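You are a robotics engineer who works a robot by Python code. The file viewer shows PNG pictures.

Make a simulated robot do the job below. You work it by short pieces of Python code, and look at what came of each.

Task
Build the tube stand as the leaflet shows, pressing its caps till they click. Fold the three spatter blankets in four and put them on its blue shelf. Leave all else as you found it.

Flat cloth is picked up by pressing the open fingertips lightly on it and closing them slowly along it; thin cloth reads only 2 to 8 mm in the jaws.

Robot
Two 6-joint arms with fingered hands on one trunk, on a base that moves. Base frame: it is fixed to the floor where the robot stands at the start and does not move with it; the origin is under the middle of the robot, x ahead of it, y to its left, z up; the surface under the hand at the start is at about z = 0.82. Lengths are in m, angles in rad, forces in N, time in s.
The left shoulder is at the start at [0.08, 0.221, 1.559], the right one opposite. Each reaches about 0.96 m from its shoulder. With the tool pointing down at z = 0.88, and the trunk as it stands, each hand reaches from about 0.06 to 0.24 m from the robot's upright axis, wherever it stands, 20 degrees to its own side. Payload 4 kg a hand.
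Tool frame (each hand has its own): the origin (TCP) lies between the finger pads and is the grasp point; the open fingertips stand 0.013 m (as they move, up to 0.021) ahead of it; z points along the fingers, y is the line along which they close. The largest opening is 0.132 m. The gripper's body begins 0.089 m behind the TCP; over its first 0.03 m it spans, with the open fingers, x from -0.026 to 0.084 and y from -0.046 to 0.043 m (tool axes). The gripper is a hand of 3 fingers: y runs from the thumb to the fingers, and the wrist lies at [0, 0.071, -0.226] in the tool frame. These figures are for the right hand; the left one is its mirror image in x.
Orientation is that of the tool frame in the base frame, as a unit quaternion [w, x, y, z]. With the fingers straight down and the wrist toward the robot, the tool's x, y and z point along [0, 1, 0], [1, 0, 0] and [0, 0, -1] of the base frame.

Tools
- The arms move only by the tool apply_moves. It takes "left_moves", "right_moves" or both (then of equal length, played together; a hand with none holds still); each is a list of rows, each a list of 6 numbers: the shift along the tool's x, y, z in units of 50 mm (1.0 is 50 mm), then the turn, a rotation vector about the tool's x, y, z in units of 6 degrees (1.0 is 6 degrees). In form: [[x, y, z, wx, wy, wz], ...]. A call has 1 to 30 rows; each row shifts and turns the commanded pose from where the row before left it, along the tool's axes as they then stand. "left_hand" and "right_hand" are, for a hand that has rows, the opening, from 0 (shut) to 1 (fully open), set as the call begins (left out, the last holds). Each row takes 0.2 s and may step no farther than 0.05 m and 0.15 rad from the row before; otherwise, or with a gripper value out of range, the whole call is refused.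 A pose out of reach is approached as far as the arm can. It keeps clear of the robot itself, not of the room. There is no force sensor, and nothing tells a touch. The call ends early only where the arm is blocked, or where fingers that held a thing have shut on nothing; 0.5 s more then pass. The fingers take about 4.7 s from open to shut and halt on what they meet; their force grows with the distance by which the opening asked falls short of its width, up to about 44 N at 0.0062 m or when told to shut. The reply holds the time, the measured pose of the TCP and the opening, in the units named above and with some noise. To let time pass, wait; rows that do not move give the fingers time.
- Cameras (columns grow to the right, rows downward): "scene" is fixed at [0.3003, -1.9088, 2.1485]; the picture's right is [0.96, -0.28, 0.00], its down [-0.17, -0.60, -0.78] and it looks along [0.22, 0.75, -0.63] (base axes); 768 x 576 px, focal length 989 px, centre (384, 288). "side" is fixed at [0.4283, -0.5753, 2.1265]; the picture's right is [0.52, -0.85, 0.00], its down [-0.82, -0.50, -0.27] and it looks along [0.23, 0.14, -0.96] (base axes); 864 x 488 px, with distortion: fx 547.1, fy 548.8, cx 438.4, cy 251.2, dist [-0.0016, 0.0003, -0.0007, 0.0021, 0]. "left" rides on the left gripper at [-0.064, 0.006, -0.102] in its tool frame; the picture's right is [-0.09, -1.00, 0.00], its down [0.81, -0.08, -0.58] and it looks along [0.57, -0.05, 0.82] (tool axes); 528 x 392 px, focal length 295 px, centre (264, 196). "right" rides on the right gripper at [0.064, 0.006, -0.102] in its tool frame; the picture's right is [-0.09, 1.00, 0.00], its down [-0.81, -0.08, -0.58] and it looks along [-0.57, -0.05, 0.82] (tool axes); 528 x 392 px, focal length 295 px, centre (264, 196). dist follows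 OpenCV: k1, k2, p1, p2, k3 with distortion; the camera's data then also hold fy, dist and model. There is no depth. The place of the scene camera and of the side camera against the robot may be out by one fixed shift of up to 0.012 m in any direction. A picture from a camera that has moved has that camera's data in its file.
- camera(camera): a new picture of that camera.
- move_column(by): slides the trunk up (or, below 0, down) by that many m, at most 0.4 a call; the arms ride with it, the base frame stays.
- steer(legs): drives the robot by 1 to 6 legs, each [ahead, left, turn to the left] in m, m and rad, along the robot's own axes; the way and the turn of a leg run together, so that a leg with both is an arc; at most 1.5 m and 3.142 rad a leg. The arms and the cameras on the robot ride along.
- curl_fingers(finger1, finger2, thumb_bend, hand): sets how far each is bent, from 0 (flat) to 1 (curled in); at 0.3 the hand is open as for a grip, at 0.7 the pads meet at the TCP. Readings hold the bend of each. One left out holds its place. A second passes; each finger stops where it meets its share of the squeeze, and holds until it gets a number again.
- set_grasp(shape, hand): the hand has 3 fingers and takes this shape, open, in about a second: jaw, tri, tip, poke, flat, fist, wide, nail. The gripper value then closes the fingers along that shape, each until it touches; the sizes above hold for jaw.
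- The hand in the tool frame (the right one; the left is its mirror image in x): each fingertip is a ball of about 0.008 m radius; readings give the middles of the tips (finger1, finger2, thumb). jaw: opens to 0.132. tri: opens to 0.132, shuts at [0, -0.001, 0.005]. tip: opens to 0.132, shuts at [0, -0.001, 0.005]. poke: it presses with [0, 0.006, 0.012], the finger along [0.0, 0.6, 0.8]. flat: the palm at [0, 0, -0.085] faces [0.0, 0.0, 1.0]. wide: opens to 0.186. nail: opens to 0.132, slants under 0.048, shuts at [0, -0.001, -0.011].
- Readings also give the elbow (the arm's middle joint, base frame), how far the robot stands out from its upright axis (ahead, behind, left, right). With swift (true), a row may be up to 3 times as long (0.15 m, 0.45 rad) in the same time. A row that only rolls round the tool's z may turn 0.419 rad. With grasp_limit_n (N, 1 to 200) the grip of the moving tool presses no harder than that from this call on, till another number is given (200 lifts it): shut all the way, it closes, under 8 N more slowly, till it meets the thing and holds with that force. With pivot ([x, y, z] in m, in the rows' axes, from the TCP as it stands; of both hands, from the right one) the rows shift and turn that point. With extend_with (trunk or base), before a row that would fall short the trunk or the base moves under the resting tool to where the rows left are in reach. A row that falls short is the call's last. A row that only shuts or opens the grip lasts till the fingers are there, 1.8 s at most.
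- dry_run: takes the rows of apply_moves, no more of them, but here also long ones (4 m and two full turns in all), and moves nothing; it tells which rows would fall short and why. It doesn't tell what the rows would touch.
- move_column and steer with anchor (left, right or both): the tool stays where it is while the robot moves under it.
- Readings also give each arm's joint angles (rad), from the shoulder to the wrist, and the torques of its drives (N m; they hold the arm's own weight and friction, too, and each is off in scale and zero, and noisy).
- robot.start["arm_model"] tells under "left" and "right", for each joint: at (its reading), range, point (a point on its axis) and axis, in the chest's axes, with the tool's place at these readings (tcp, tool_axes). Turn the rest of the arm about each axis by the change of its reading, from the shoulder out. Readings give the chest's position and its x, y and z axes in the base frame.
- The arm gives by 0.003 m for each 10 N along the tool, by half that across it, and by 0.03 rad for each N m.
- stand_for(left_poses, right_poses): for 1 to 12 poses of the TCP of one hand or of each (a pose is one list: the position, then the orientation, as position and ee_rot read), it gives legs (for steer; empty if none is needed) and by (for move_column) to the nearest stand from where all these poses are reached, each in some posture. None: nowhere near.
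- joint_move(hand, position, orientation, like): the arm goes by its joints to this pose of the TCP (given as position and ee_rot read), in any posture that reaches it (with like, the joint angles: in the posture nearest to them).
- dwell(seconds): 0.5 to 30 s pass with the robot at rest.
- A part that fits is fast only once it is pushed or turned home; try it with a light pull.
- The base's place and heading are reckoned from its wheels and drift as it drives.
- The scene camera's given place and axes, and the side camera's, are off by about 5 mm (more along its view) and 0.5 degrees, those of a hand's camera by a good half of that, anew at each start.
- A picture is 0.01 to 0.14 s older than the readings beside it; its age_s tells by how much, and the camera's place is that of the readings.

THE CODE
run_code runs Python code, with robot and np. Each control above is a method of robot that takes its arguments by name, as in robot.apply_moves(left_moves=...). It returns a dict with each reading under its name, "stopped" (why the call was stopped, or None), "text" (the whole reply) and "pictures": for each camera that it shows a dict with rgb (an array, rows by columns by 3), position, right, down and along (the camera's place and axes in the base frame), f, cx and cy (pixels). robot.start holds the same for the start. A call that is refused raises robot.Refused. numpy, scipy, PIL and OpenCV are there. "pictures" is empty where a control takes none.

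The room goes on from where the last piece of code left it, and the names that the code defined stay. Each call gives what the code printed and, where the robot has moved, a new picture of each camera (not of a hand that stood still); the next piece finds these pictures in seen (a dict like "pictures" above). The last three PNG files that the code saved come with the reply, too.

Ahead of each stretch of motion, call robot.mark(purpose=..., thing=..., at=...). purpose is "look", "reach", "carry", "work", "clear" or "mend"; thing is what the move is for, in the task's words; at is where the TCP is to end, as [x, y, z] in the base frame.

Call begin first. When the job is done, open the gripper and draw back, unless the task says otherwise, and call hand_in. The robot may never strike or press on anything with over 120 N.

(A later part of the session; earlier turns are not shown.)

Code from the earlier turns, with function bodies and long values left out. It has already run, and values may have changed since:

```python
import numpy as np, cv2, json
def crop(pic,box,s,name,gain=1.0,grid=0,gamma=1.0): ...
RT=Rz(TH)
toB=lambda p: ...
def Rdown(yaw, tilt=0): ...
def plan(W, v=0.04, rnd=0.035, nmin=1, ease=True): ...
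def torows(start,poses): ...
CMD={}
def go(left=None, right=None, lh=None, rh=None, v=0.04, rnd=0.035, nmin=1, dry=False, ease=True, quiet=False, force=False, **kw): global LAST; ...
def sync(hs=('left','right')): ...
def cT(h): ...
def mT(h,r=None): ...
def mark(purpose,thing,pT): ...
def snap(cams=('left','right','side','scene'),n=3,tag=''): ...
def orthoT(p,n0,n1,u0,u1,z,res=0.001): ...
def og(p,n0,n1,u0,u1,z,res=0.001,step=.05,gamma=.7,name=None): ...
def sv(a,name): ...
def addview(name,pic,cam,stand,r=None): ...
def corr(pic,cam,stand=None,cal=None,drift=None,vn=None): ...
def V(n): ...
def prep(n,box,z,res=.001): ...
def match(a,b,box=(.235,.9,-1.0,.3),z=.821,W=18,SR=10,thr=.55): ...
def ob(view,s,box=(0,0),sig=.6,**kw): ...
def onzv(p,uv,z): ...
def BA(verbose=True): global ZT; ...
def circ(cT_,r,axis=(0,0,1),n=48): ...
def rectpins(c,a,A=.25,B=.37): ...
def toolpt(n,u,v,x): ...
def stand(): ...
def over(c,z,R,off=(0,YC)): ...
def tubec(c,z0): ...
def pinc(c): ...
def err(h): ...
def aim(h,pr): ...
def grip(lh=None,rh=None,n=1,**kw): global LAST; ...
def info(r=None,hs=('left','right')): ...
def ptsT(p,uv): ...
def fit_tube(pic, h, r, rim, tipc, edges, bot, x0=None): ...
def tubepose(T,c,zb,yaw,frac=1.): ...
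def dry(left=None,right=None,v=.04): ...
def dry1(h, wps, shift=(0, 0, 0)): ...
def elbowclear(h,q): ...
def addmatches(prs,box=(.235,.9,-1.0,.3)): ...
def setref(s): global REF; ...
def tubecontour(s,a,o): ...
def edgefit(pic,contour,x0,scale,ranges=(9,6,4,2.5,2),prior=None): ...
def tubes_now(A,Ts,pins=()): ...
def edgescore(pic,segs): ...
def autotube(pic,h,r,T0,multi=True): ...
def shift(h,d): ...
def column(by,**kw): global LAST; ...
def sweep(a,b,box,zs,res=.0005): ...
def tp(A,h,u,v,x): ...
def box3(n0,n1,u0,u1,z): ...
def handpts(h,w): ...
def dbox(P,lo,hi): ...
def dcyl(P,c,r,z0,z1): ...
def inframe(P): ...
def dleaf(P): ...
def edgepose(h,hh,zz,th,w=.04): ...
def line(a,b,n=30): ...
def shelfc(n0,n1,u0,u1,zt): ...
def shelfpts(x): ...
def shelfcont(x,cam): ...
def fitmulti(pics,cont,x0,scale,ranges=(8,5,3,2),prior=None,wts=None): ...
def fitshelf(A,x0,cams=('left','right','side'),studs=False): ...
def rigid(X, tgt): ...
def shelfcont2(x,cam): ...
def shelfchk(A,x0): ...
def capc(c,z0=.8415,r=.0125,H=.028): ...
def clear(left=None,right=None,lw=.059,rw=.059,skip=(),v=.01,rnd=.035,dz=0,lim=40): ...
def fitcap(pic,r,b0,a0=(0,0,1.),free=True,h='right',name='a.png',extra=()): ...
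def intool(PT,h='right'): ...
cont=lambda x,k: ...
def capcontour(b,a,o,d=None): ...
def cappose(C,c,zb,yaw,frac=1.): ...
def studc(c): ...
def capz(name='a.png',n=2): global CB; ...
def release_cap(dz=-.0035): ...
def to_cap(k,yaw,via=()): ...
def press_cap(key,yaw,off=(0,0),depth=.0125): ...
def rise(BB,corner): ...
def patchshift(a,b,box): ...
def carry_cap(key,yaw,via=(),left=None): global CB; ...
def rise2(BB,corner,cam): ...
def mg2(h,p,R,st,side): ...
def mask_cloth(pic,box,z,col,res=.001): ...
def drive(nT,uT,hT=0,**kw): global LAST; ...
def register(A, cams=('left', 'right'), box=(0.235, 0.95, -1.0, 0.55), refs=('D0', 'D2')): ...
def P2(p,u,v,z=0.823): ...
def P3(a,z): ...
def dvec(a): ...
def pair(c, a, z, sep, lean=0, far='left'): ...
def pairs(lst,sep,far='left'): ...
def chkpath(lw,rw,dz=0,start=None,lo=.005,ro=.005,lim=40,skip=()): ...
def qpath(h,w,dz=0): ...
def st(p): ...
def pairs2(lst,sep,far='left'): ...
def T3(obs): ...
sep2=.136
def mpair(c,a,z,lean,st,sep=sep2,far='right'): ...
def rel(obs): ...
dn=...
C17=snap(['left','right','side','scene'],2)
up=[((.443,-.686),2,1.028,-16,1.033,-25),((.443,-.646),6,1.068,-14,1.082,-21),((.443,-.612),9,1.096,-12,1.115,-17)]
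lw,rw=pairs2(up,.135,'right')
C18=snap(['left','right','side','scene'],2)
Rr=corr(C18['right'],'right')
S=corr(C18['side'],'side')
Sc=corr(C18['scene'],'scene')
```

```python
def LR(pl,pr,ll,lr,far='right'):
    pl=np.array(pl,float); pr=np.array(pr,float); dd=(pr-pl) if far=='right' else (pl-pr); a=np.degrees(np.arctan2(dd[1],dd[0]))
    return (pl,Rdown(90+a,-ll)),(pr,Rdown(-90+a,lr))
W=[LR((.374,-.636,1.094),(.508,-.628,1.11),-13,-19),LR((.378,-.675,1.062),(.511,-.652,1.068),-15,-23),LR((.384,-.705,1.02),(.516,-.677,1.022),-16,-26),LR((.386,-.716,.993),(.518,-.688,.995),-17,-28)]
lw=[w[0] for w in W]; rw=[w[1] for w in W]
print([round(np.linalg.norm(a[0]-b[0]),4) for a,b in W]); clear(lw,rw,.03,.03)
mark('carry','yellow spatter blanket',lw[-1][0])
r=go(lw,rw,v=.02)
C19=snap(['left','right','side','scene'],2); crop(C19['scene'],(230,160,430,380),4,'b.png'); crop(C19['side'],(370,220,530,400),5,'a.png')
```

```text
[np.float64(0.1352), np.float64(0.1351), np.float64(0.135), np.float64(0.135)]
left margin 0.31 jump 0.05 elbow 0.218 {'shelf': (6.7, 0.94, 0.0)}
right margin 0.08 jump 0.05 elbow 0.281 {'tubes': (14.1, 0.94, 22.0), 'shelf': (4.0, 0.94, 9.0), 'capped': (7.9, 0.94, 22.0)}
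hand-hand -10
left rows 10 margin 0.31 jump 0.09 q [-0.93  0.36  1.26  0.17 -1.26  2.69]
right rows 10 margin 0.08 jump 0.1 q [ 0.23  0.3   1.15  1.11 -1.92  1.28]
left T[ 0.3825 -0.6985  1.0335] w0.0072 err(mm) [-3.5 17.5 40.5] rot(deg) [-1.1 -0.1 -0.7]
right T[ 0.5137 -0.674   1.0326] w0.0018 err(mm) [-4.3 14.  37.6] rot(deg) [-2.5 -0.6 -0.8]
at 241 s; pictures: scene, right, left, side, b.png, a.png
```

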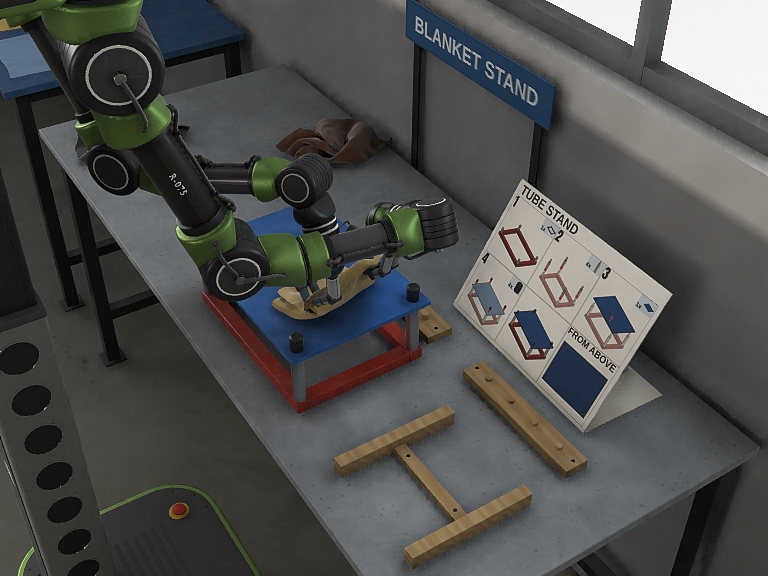

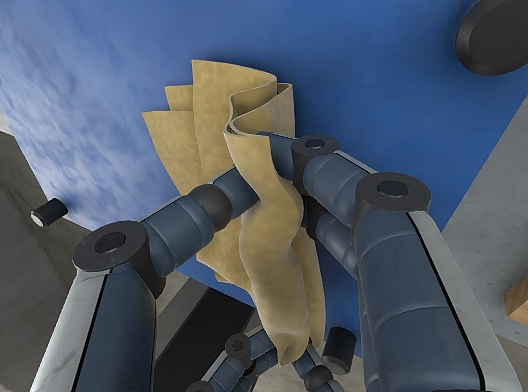

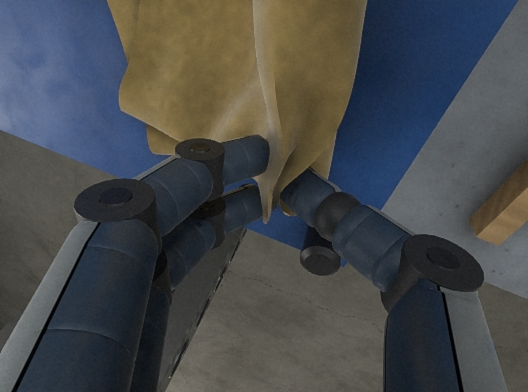

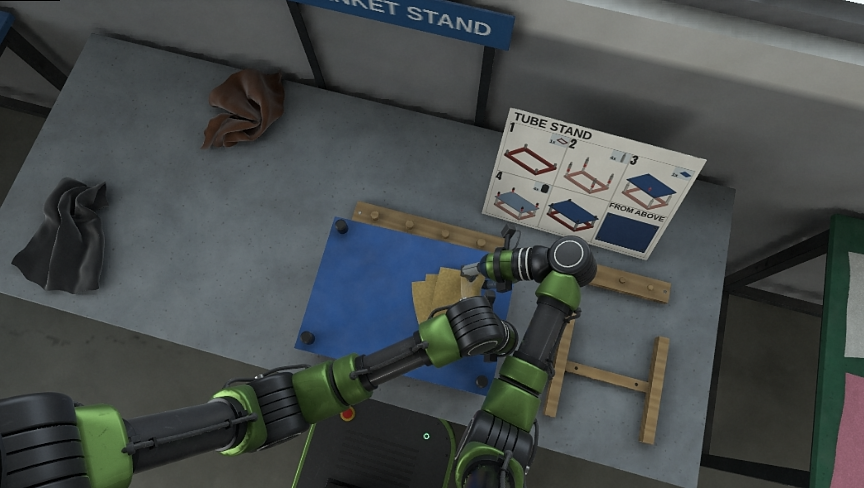

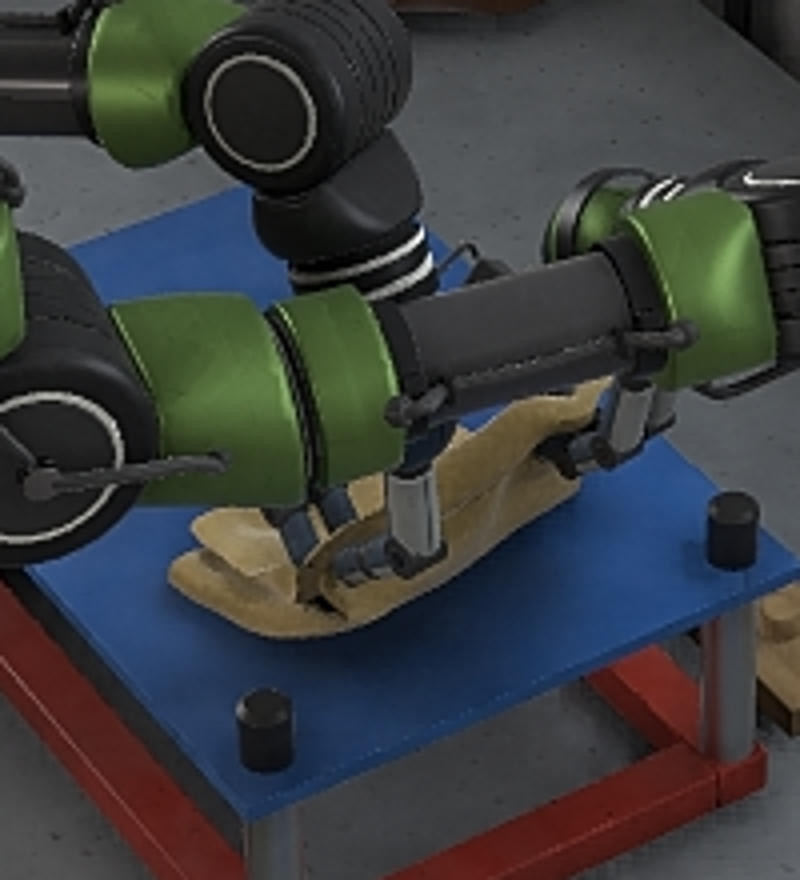

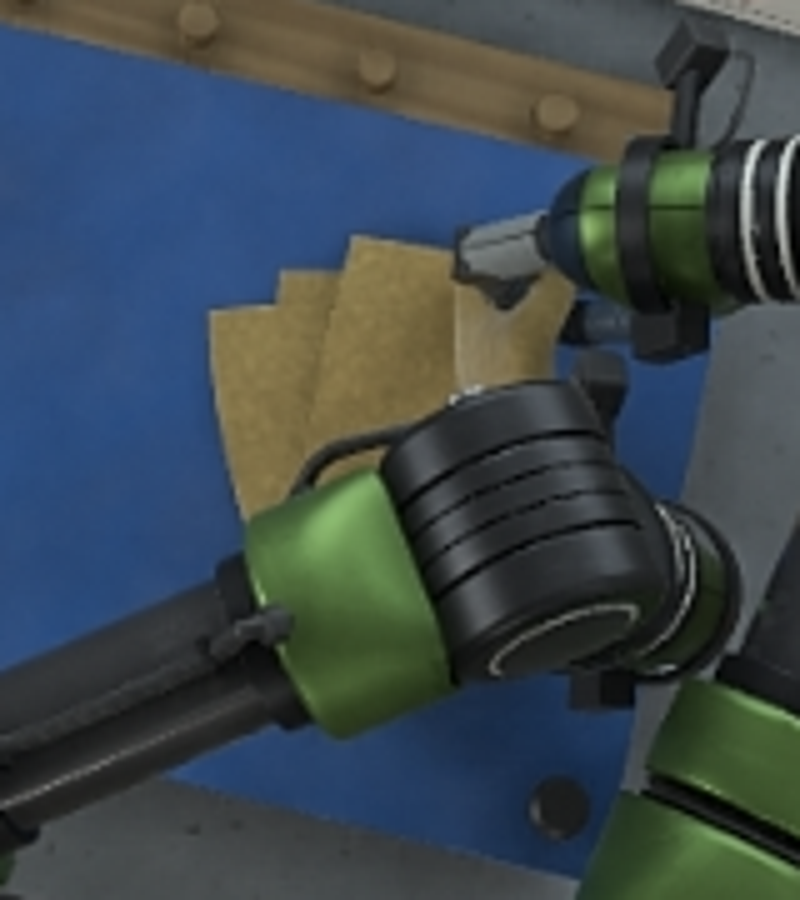

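```python
print(r['text'][:400]); sync()
L=corr(C19['left'],'left'); Rr=corr(C19['right'],'right'); S=corr(C19['side'],'side'); Sc=corr(C19['scene'],'scene')
for nm,px in [('top',(351,237)),('outer',(280,270)),('inner',(210,312))]: print(nm,P2(S,370+px[0]/5,220+px[1]/5,.972))
print('trail spine',T3([(L,120,108),(Sc,230+193/4,160+525/4)]),'lead spine',T3([(L,148,152),(Sc,230+169/4,160+578/4)]))
def ok(lw,rw,v=.03):
    W={h:[CMD[h]]+[(toB(p),RT@R) for p,R in w] for h,w in(('left',lw),('right',rw)) if w is not None}; PL=plan(W,v)
    tx=robot.dry_run(**{h+'_moves':torows(CMD[h],PL[h])[:30] for h in W})['text']
    g='every row is in reach' in tx
    print('dry:', 'OK' if g else tx[:500], len(next(iter(PL.values())))); return g
def WL(W): return [w[0] for w in W],[w[1] for w in W]
U=[LR((.372,-.665,1.065),(.504,-.636,1.075),-12,-21),LR((.358,-.634,1.094),(.491,-.612,1.106),-9,-17)]
D=[LR((.359,-.638,1.080),(.492,-.614,1.080),-9,-18),LR((.362,-.654,1.06),(.493,-.622,1.06),-9,-20),LR((.368,-.682,1.025),(.499,-.648,1.027),-9,-24),LR((.375,-.712,.994),(.506,-.681,.996),-9,-27)]
print([round(np.linalg.norm(a[0]-b[0]),4) for a,b in U+D]); clear(*WL(U+D),.03,.03); ok(*WL(U+D))
```

```text
time_s: 241.0
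left_position: [0.5632, -0.5631, 1.0335]
left_ee_rot: [-0.034, -0.236, 0.962, 0.134]
left_gripper_width: 0.0072
left_shape: jaw
left_bend: [0.71, 0.71, 0.65]
left_fingertips: [[-0.0111, 0.0052, 0.0049], [0.0115, 0.0051, 0.0056], [-0.0003, -0.0152, 0.0022]]
left_joint angles: [-0.92, 0.293, 0.0, 1.484, 0.185, -1.396, 2.686]
left_joint torques: [-0.41, 10.19, -0.58, 4.94, 0.62, 0.13, 0
top [ 0.5319 -0.603   0.972 ]
outer [ 0.5097 -0.5771  0.972 ]
inner [ 0.484  -0.5528  0.972 ]
trail spine (array([ 0.3611, -0.599 ,  0.9827]), array([1.5, 1.5])) lead spine (array([ 0.3364, -0.618 ,  0.9771]), array([3.9, 3.9]))
[np.float64(0.1355), np.float64(0.1353), np.float64(0.1351), np.float64(0.1349), np.float64(0.1354), np.float64(0.1346)]
left margin 0.3 jump 0.04 elbow 0.208 {'shelf': (10.7, 0.96, 0.0)}
right margin 0.08 jump 0.04 elbow 0.272 {'tubes': (26.3, 0.96, 22.0), 'shelf': (5.3, 0.96, 9.0), 'capped': (20.1, 0.96, 23.0)}
hand-hand -6
dry: right hand would fall short: row 1 (row 1: the arm would meet the other arm; short by 0.013 m and 0.017 rad; another posture of the arm reaches the last pose; with extend_with the robot looks for a place from which the rows are in reach)
left fingertips at the last pose, as now bent (base frame): [[0.566, -0.566, 0.99], [0.545, -0.578, 0.99], [0.566, -0.589, 0.99]]
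right fingertips at the last pose, as now bent (base frame): [[0.688, -0.506, 0.992], [0.669, -0.521, 0.99], [0.675, -0.506, 0.999]] 10
at 241 s; pictures: scene, side
```

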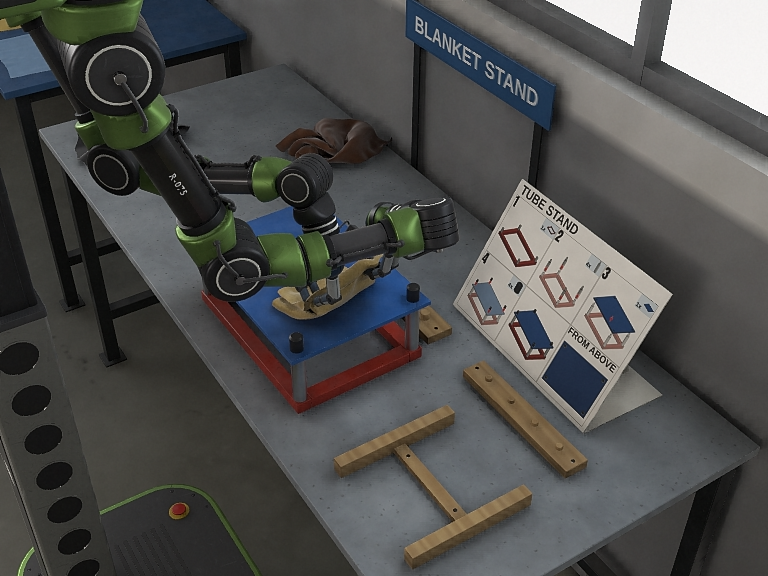

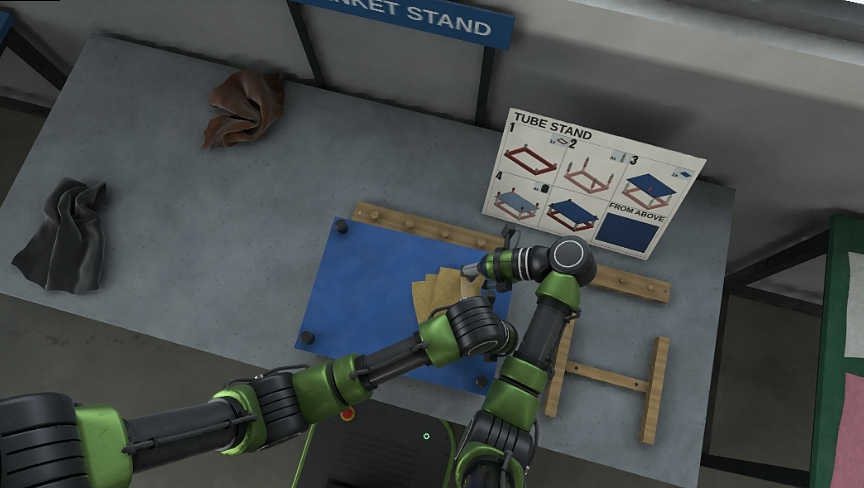

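```python
print(r['text'][-700:])
pl,Rl=cT('left'); pr,Rr_=cT('right')
U=[LR(pl+[-.002,.006,.007],pr+[0,.004,.005],-8,-25),LR((.370,-.665,1.065),(.503,-.636,1.075),-4,-21),LR((.358,-.634,1.094),(.491,-.612,1.106),-3,-17)]
D=[LR((.359,-.638,1.080),(.492,-.614,1.080),-3,-18),LR((.362,-.654,1.06),(.493,-.622,1.06),-3,-20),LR((.368,-.682,1.025),(.499,-.648,1.027),-3,-24),LR((.375,-.712,.994),(.506,-.681,.996),-3,-27)]
clear(*WL(U+D),.03,.03); ok(*WL(U+D),v=.02); ok(*WL(U),v=.02)
```

```text
right_shape: jaw
right_bend: [0.72, 0.71, 0.76]
right_fingertips: [[0.0123, 0.0035, 0.0033], [-0.0111, 0.0078, 0.0034], [-0.0005, -0.0049, 0.0009]]
right_joint angles: [0.187, 0.232, 0.0, 1.384, 1.129, -1.934, 1.449]
right_joint torques: [0.1, 18.21, 0.8, 6.99, 1.08, 0.17, -0.6]
right_elbow: [0.412, -0.679, 1.23]
left joints allow a turn about the tool's z of: [0.873, 0.0]
right joints allow a turn about the tool's z of: [0.873, 0.0]
trunk travel left (down, up): [-0.838, 0.002]
robot x, y, heading: [0.1479, -0.5014, 0.287]
stands out: [0.61, 0.29, 0.32, 0.37]
chest position: [0.1542, -0.5041, 1.5859]
chest axes: [[0.9588, 0.2841, -0.0025], [-0.2841, 0.9588, 0.0014], [0.0028, -0.0007, 1.0]]
left margin 0.33 jump 0.04 elbow 0.203 {'shelf': (13.0, 0.97, 0.0)}
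right margin 0.08 jump 0.04 elbow 0.272 {'tubes': (26.3, 0.97, 22.0), 'shelf': (5.3, 0.97, 9.0), 'capped': (20.1, 0.97, 23.0)}
hand-hand -5
dry: OK 16
dry: OK 9
at 241 s; pictures: scene, side
```

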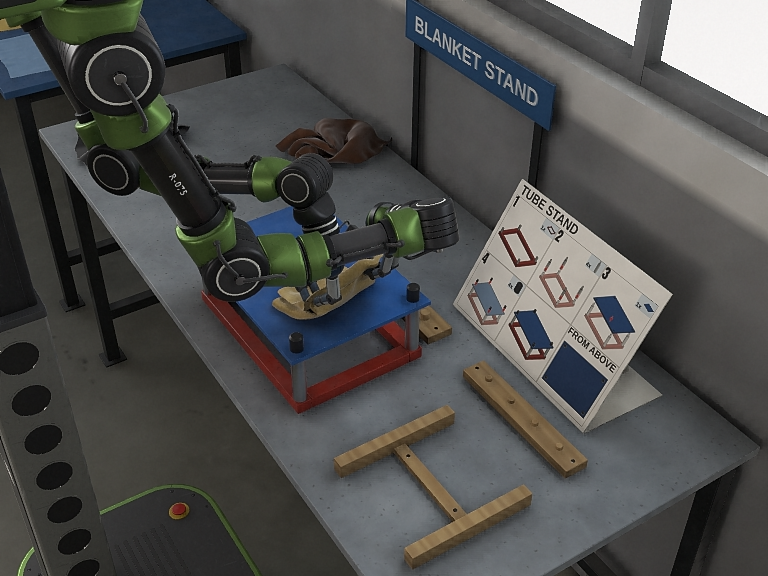

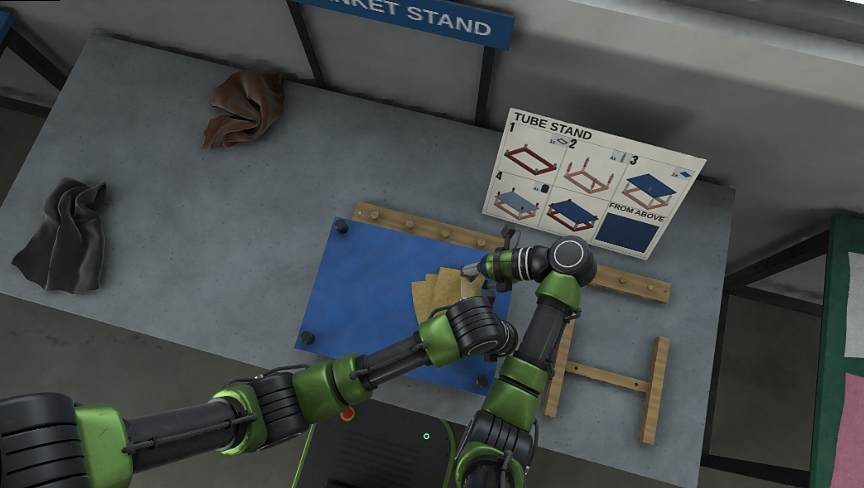

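```python
mark('mend','yellow spatter blanket',U[-1][0][0])
r=go(*WL(U),v=.02)
C20=snap(['left','right','side','scene'],2); crop(C20['scene'],(230,120,430,340),4,'b.png'); crop(C20['side'],(370,220,530,400),5,'a.png'); crop(C20['right'],(140,20,380,220),4,'c.png')
```

```text
left rows 9 margin 0.33 jump 0.07 q [-0.79  0.04  1.96  0.36 -1.46  2.59]
right rows 9 margin 0.08 jump 0.07 q [-0.    0.16  1.76  1.05 -1.88  1.79]
left T[ 0.3585 -0.6333  1.0954] w0.0073 err(mm) [0.5 0.7 1.4] rot(deg) [-0.1 -0.4  0.1]
right T[ 0.4904 -0.6116  1.1048] w0.0018 err(mm) [-0.6  0.4 -1.2] rot(deg) [-0.   0.1  0. ]
at 243 s; pictures: scene, right, left, side, b.png, a.png, c.png
```

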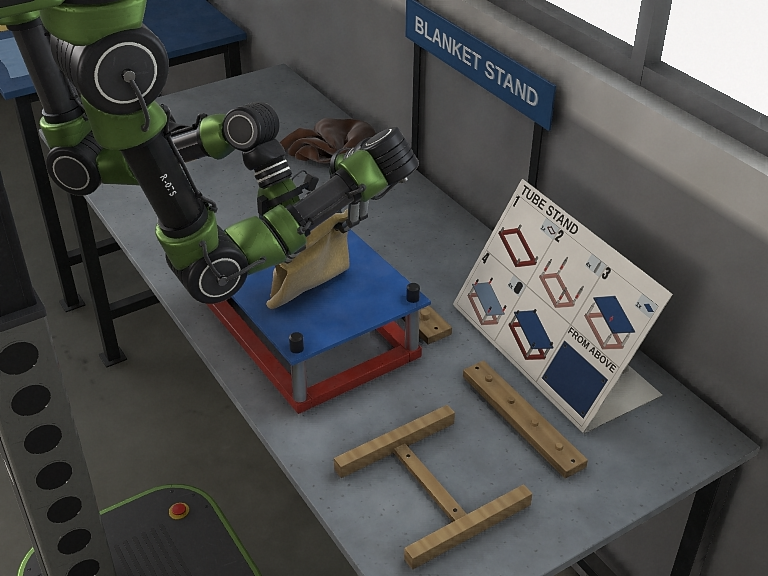

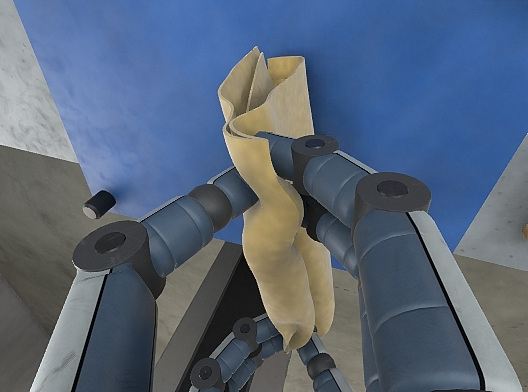

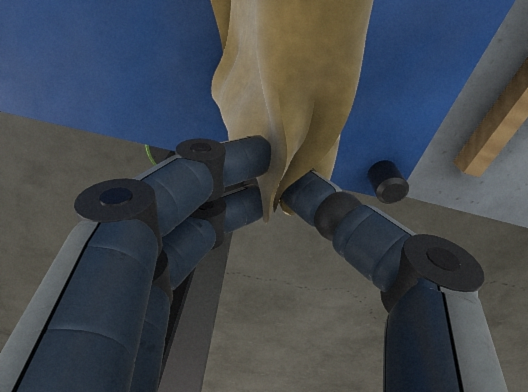

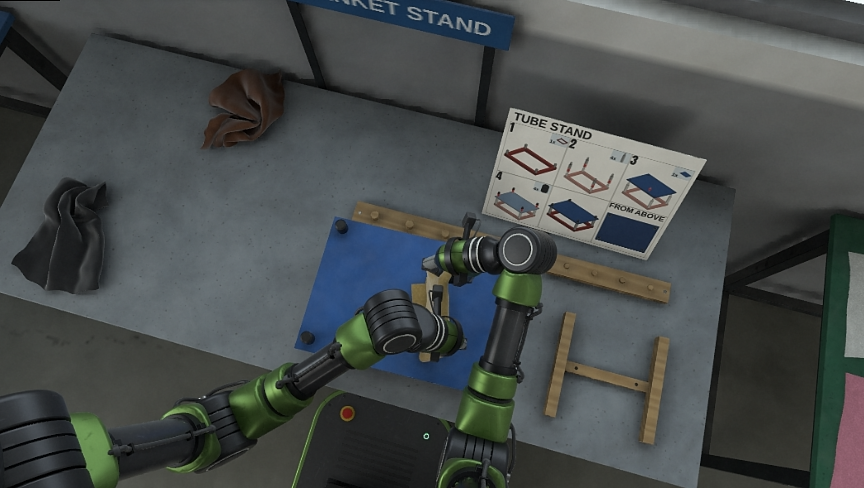

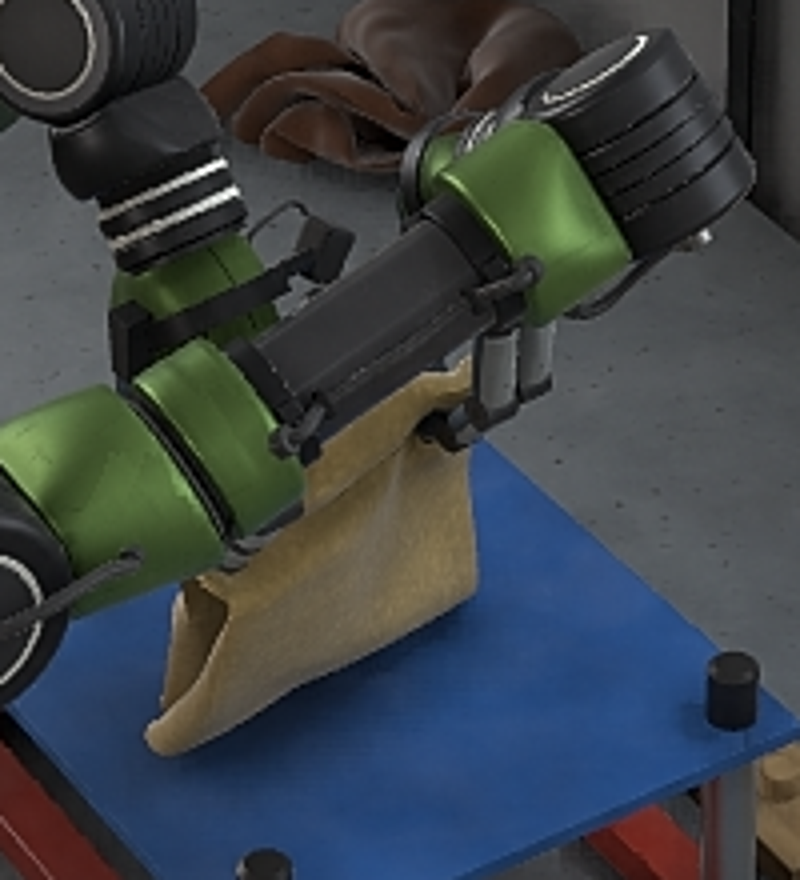

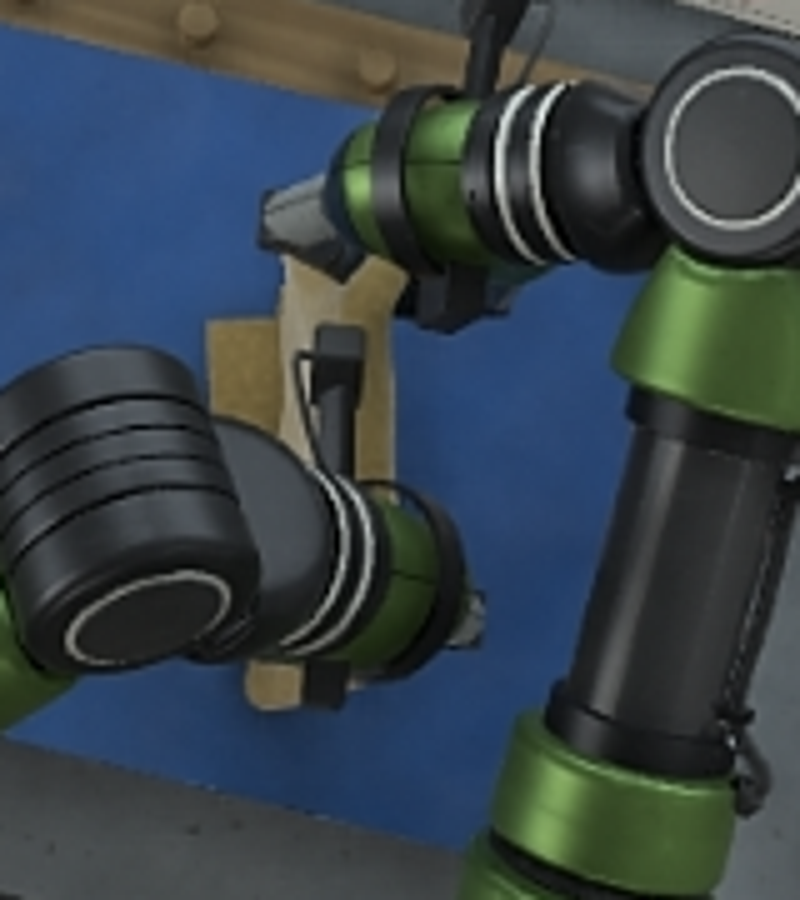

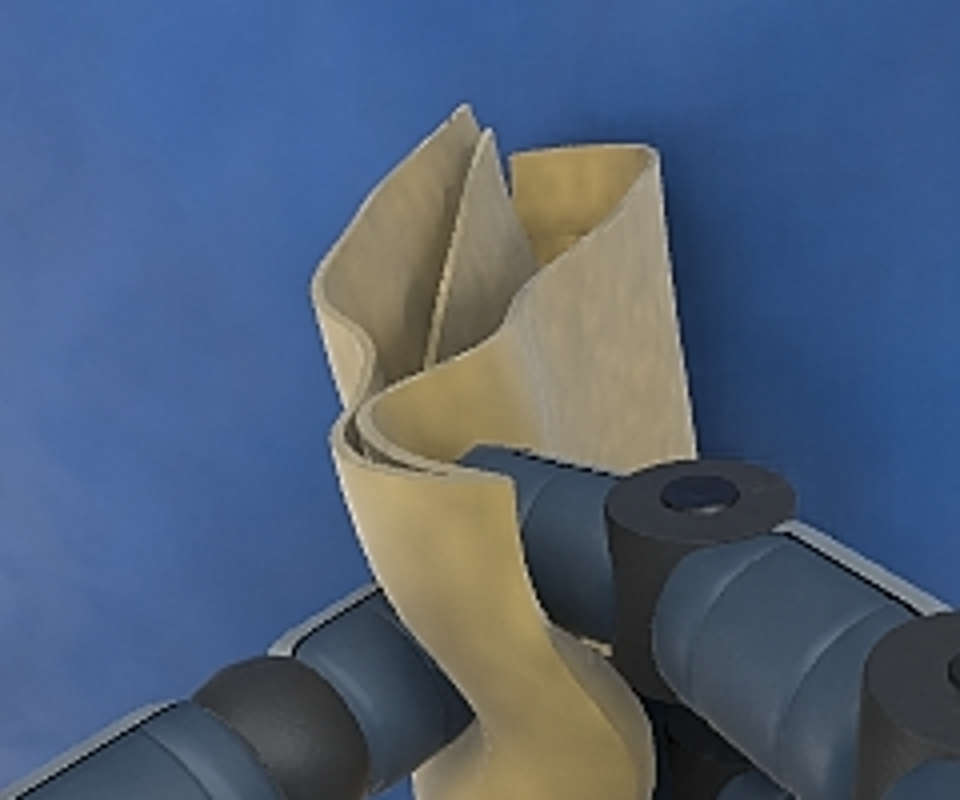

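```python
D=[LR((.356,-.637,1.080),(.488,-.610,1.080),-4,-18),LR((.360,-.651,1.06),(.491,-.618,1.06),-4,-20),LR((.367,-.679,1.025),(.498,-.644,1.027),-4,-24),LR((.375,-.710,.994),(.505,-.676,.997),-4,-27)]
if ok(*WL(D),v=.018):
    mark('carry','yellow spatter blanket',D[-1][0][0])
    r=go(*WL(D),v=.018)
    C21=snap(['left','right','side','scene'],2); crop(C21['scene'],(230,160,430,380),4,'b.png'); crop(C21['side'],(370,220,530,400),5,'a.png')
```

```text
dry: OK 9
left rows 9 margin 0.32 jump 0.08 q [-0.9   0.19  1.49  0.27 -1.11  2.67]
right rows 9 margin 0.07 jump 0.08 q [ 0.2   0.27  1.21  1.1  -1.94  1.3 ]
left T[ 0.3757 -0.7094  0.995 ] w0.0073 err(mm) [0.7 0.6 1. ] rot(deg) [ 0.2 -0.2  0.3]
right T[ 0.5047 -0.6761  0.9975] w0.0018 err(mm) [-0.3 -0.1  0.5] rot(deg) [-0.1  0.3  0.1]
at 246 s; pictures: scene, right, left, side, b.png, a.png
```

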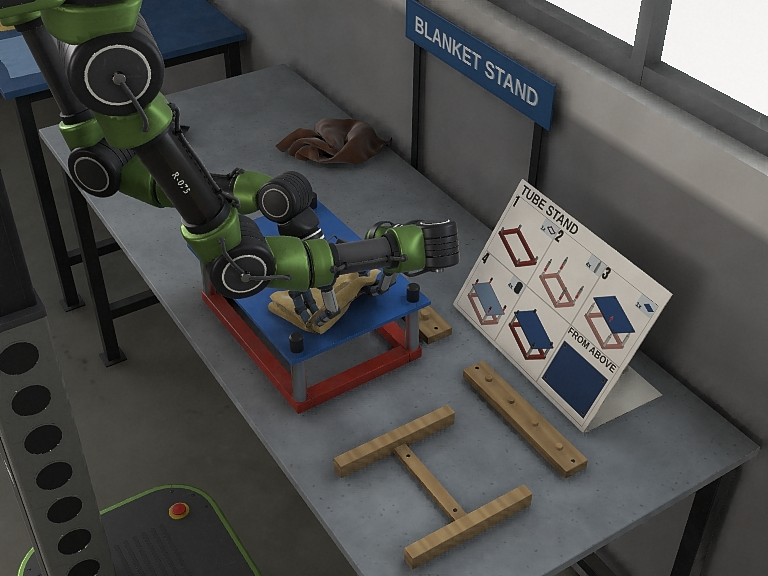

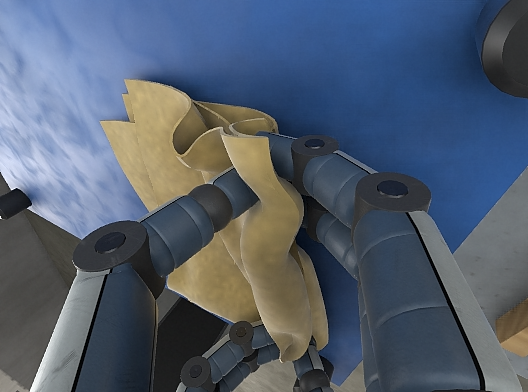

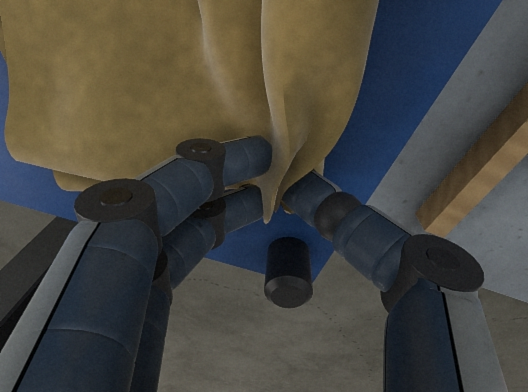

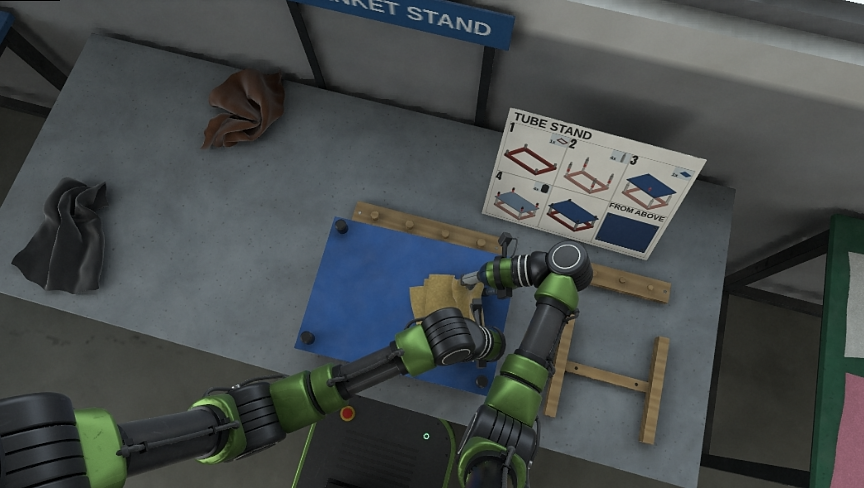

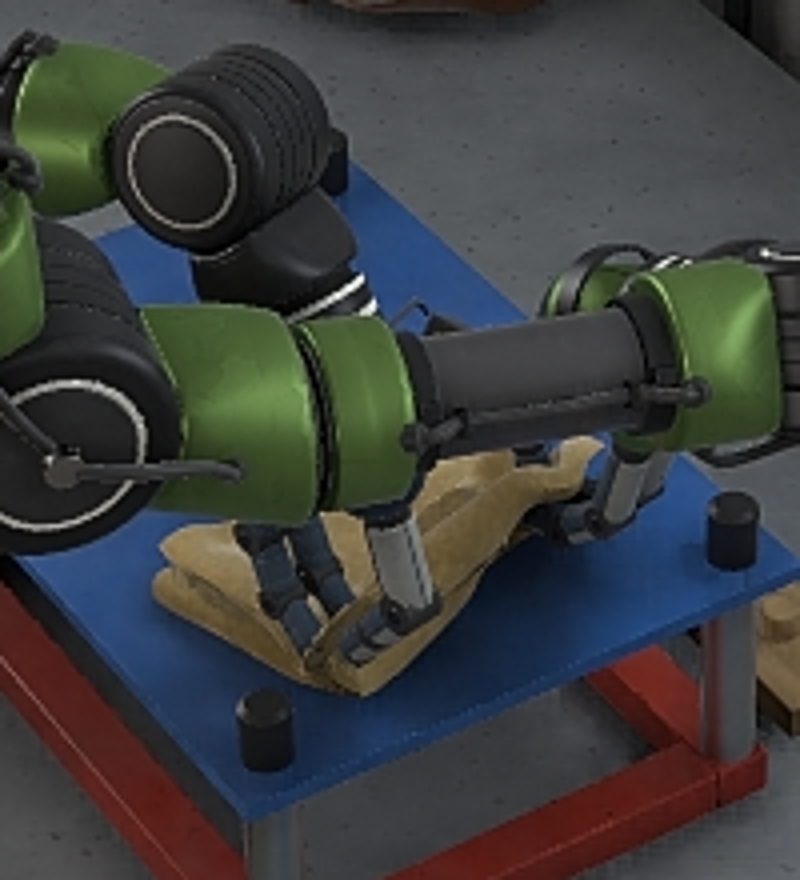

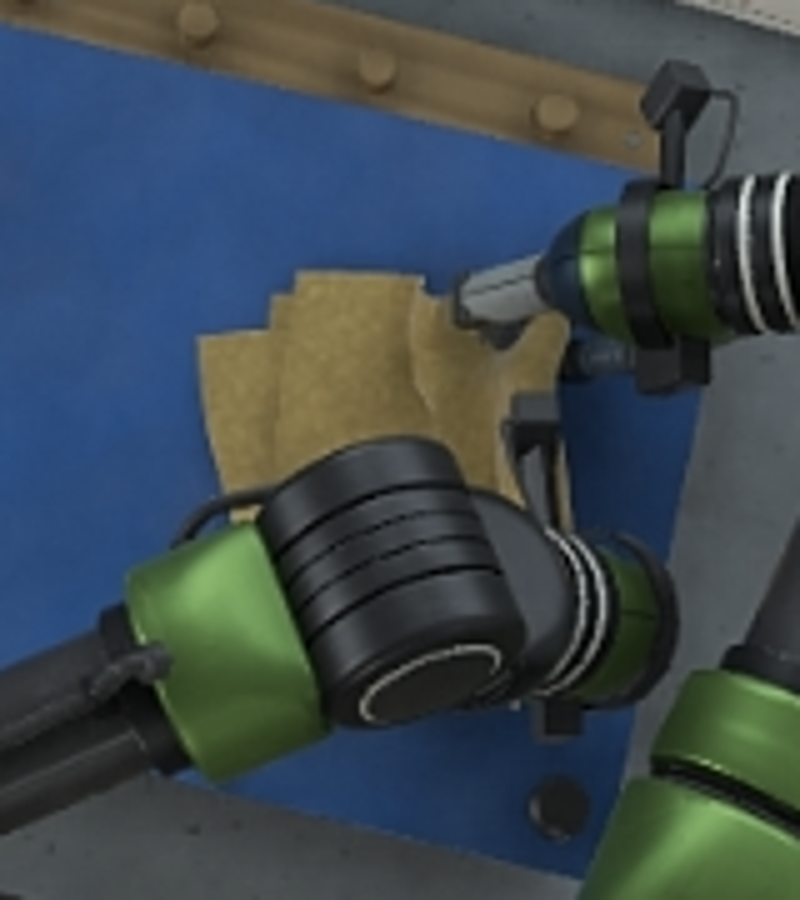

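```python
E=[LR((.376,-.711,.993),(.508,-.696,.998),-5,-29)]
clear(*WL(E),.03,.03)
if ok(*WL(E),v=.01):
    r=go(*WL(E),v=.01)
    C22=snap(['left','right','side','scene'],2); crop(C22['side'],(370,220,530,400),5,'a.png')
```

```text
left margin 0.34 jump 0.04 elbow 0.216 {'shelf': (11.2, 0.83, 0.0), 'capped': (37.8, 0.83, 2.0)}
right margin 0.07 jump 0.02 elbow 0.309 {'tubes': (26.7, 0.33, 22.0), 'shelf': (6.3, 0.0, 9.0), 'capped': (20.8, 0.33, 22.0)}
hand-hand 21
dry: OK 6
left rows 6 margin 0.34 jump 0.04 q [-0.89  0.21  1.46  0.35 -1.16  2.52]
right rows 6 margin 0.07 jump 0.02 q [ 0.27  0.24  1.24  1.15 -1.88  1.34]
left T[ 0.376  -0.7108  0.9939] w0.0073 err(mm) [0.  0.2 0.9] rot(deg) [-0.1 -0.3  0.1]
right T[ 0.5083 -0.6962  0.998 ] w0.0018 err(mm) [ 0.3 -0.2  0. ] rot(deg) [-0.2 -0.1  0.1]
at 247 s; pictures: scene, right, left, side, a.png
```

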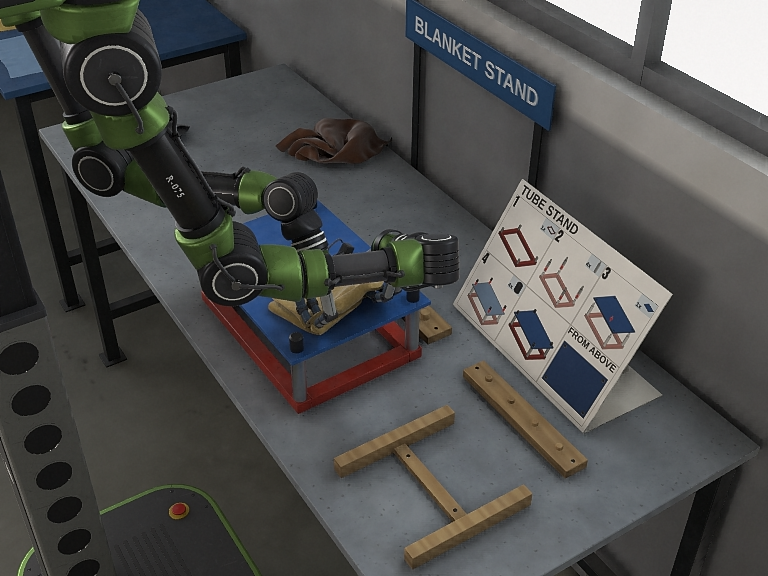

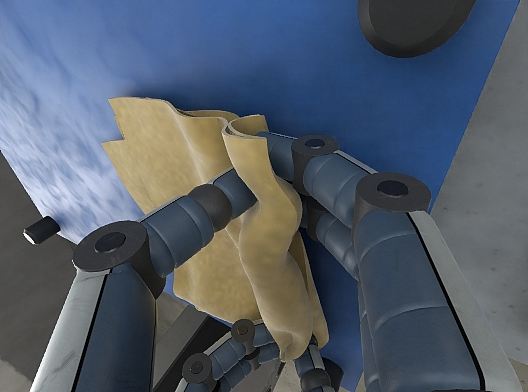

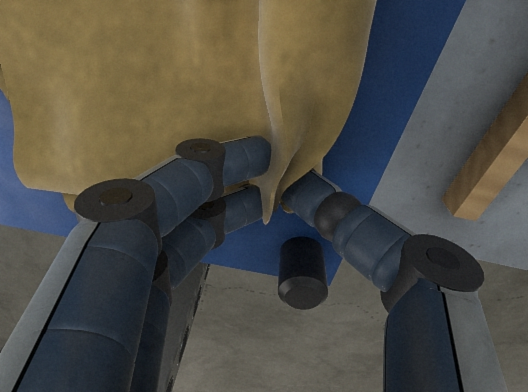

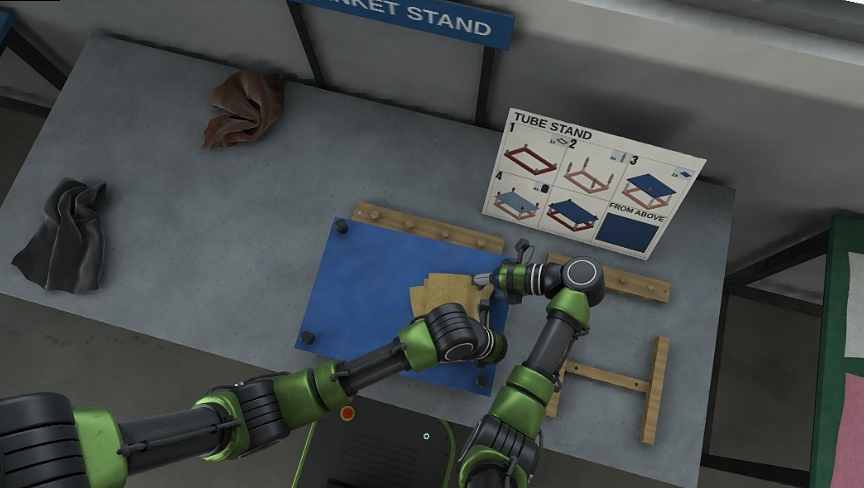

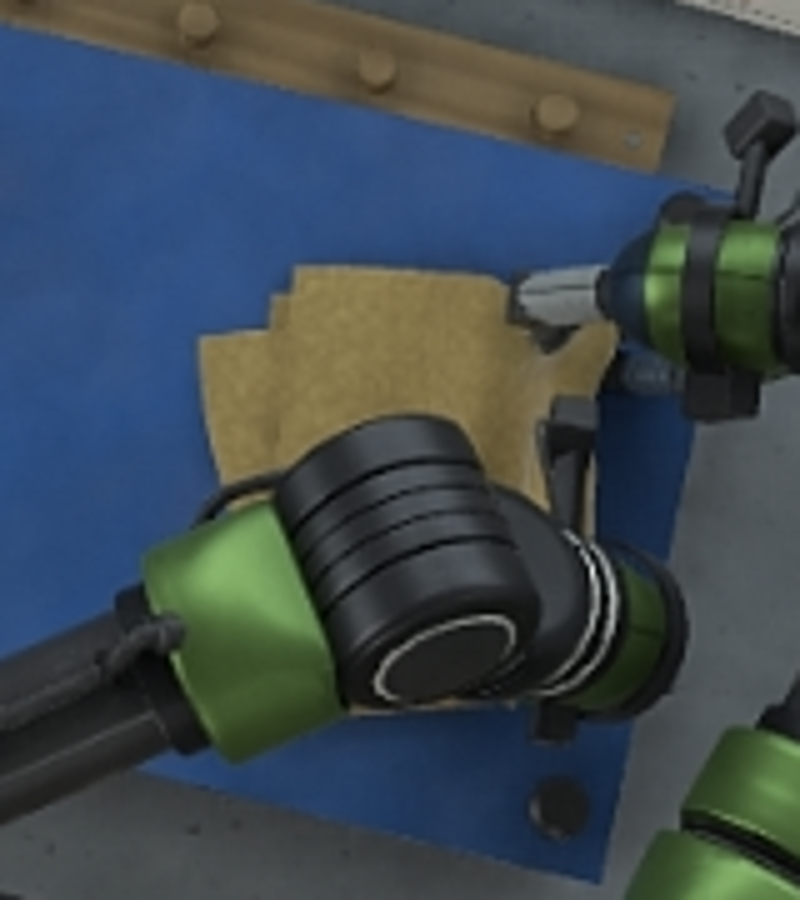

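```python
Rel=[LR((.378,-.728,1.0),(.510,-.712,1.005),-5,-28),LR((.381,-.752,1.018),(.513,-.737,1.025),-4,-24),LR((.381,-.752,1.05),(.515,-.737,1.055),-2,-16),LR((.375,-.70,1.11),(.52,-.70,1.11),0,-5)]
clear(*WL(Rel),.04,.04)
if ok(*WL(Rel),v=.025):
    mark('clear','yellow spatter blanket',Rel[-1][0][0])
    grip(.2,.2)
    r=go(*WL(Rel),lh=.3,rh=.3,v=.025)
    C23=snap(['left','right','side','scene'],2); crop(C23['scene'],(230,160,430,380),4,'b.png'); crop(C23['side'],(370,220,530,400),5,'a.png')
```

```text
left margin 0.43 jump 0.04 elbow 0.222 {'tubes': (39.9, 0.21, 18.0), 'shelf': (12.5, 0.0, 0.0), 'capped': (34.0, 0.21, 18.0)}
right margin 0.04 jump 0.04 elbow 0.292 {'tubes': (26.8, 0.0, 20.0), 'shelf': (6.1, 0.0, 9.0), 'capped': (21.9, 0.05, 20.0)}
hand-hand -8
dry: left hand would fall short: row 7, 8 (row 7: the arm would meet the other arm; short by 0.007 m and 0.017 rad; another posture of the arm reaches the last pose; with extend_with the robot looks for a place from which the rows are in reach)
right hand would fall short: row 8 (row 8: the arm would meet the other arm; short by 0.009 m and 0.035 rad; another posture of the arm reaches the last pose; with extend_with the robot looks for a place from which the rows are in reach)
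left fingertips at the 9
at 247 s; pictures: scene, side
```

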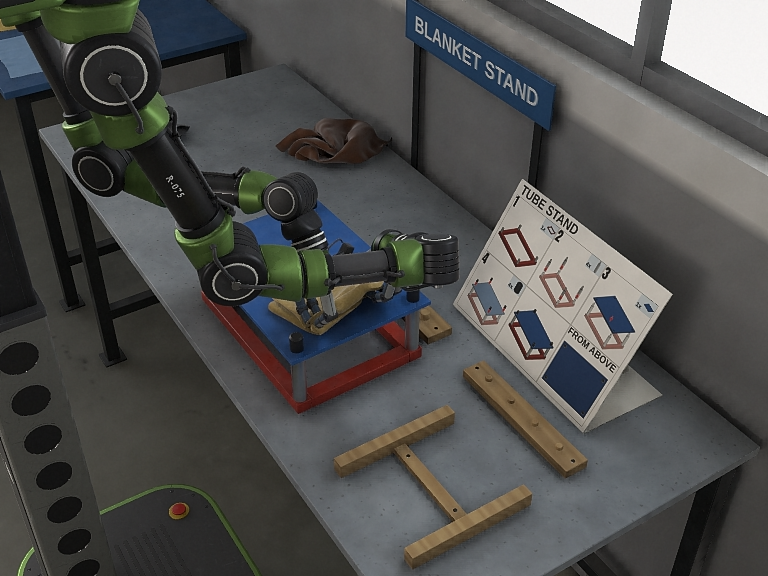

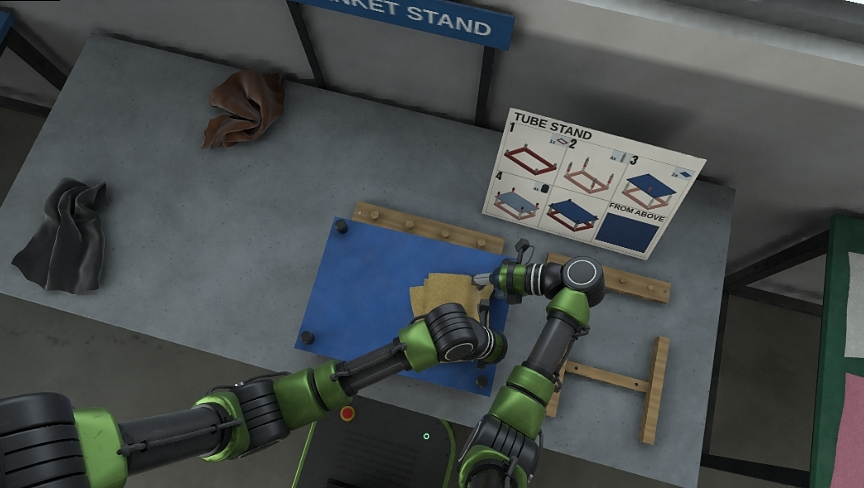

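```python
Rel=[LR((.378,-.728,1.0),(.510,-.712,1.005),-5,-28),LR((.381,-.750,1.018),(.513,-.737,1.025),-3,-26)]
lw,rw=WL(Rel)
lw+=[(np.array([.372,-.735,1.055]),Rdown(94,0)),(np.array([.37,-.58,1.11]),Rdown(90,0))]
rw+=[(np.array([.518,-.745,1.06]),Rdown(-88,-24)),(np.array([.50,-.745,1.11]),Rdown(-100,-12))]
clear(lw,rw,.04,.04)
if ok(lw,rw,v=.025):
    mark('clear','yellow spatter blanket',lw[-1][0])
    grip(.2,.2)
    r=go(lw,rw,lh=.3,rh=.3,v=.025)
    C23=snap(['left','right','side','scene'],2); crop(C23['scene'],(230,160,430,380),4,'b.png'); crop(C23['side'],(370,220,530,400),5,'a.png')
```

```text
left margin 0.41 jump 0.05 elbow 0.203 {'shelf': (12.5, 0.0, 0.0), 'capped': (35.1, 0.15, 18.0)}
right margin 0.05 jump 0.03 elbow 0.271 {'tubes': (26.8, 0.0, 20.0), 'shelf': (6.1, 0.0, 9.0), 'capped': (21.9, 0.04, 20.0)}
hand-hand 20
dry: OK 12
left T[ 0.3752 -0.7096  0.9934] w0.0147 err(mm) [-0.8  1.4  0.4] rot(deg) [-0.1 -0.2 -0.1]
right T[ 0.508  -0.6949  0.9991] w0.0270 err(mm) [-0.   1.1  1.1] rot(deg) [-0.2 -0.1 -0.1]
left rows 12 margin 0.41 jump 0.1 q [-0.62 -0.01  2.06  0.56 -1.6   2.33]
right rows 12 margin 0.05 jump 0.08 q [ 0.28  0.12  1.84  0.97 -1.89  1.83]
left T[ 0.3686 -0.578   1.1097] w0.0396 err(mm) [-1.4  2.  -0.3] rot(deg) [-0.1  0.  -0.2]
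right T[ 0.5006 -0.7435  1.1111] w0.0394 err(mm) [0.6 1.5 1.1] rot(deg) [ 0.  -0.1  0.4]
at 253 s; pictures: scene, right, left, side, b.png, a.png
```

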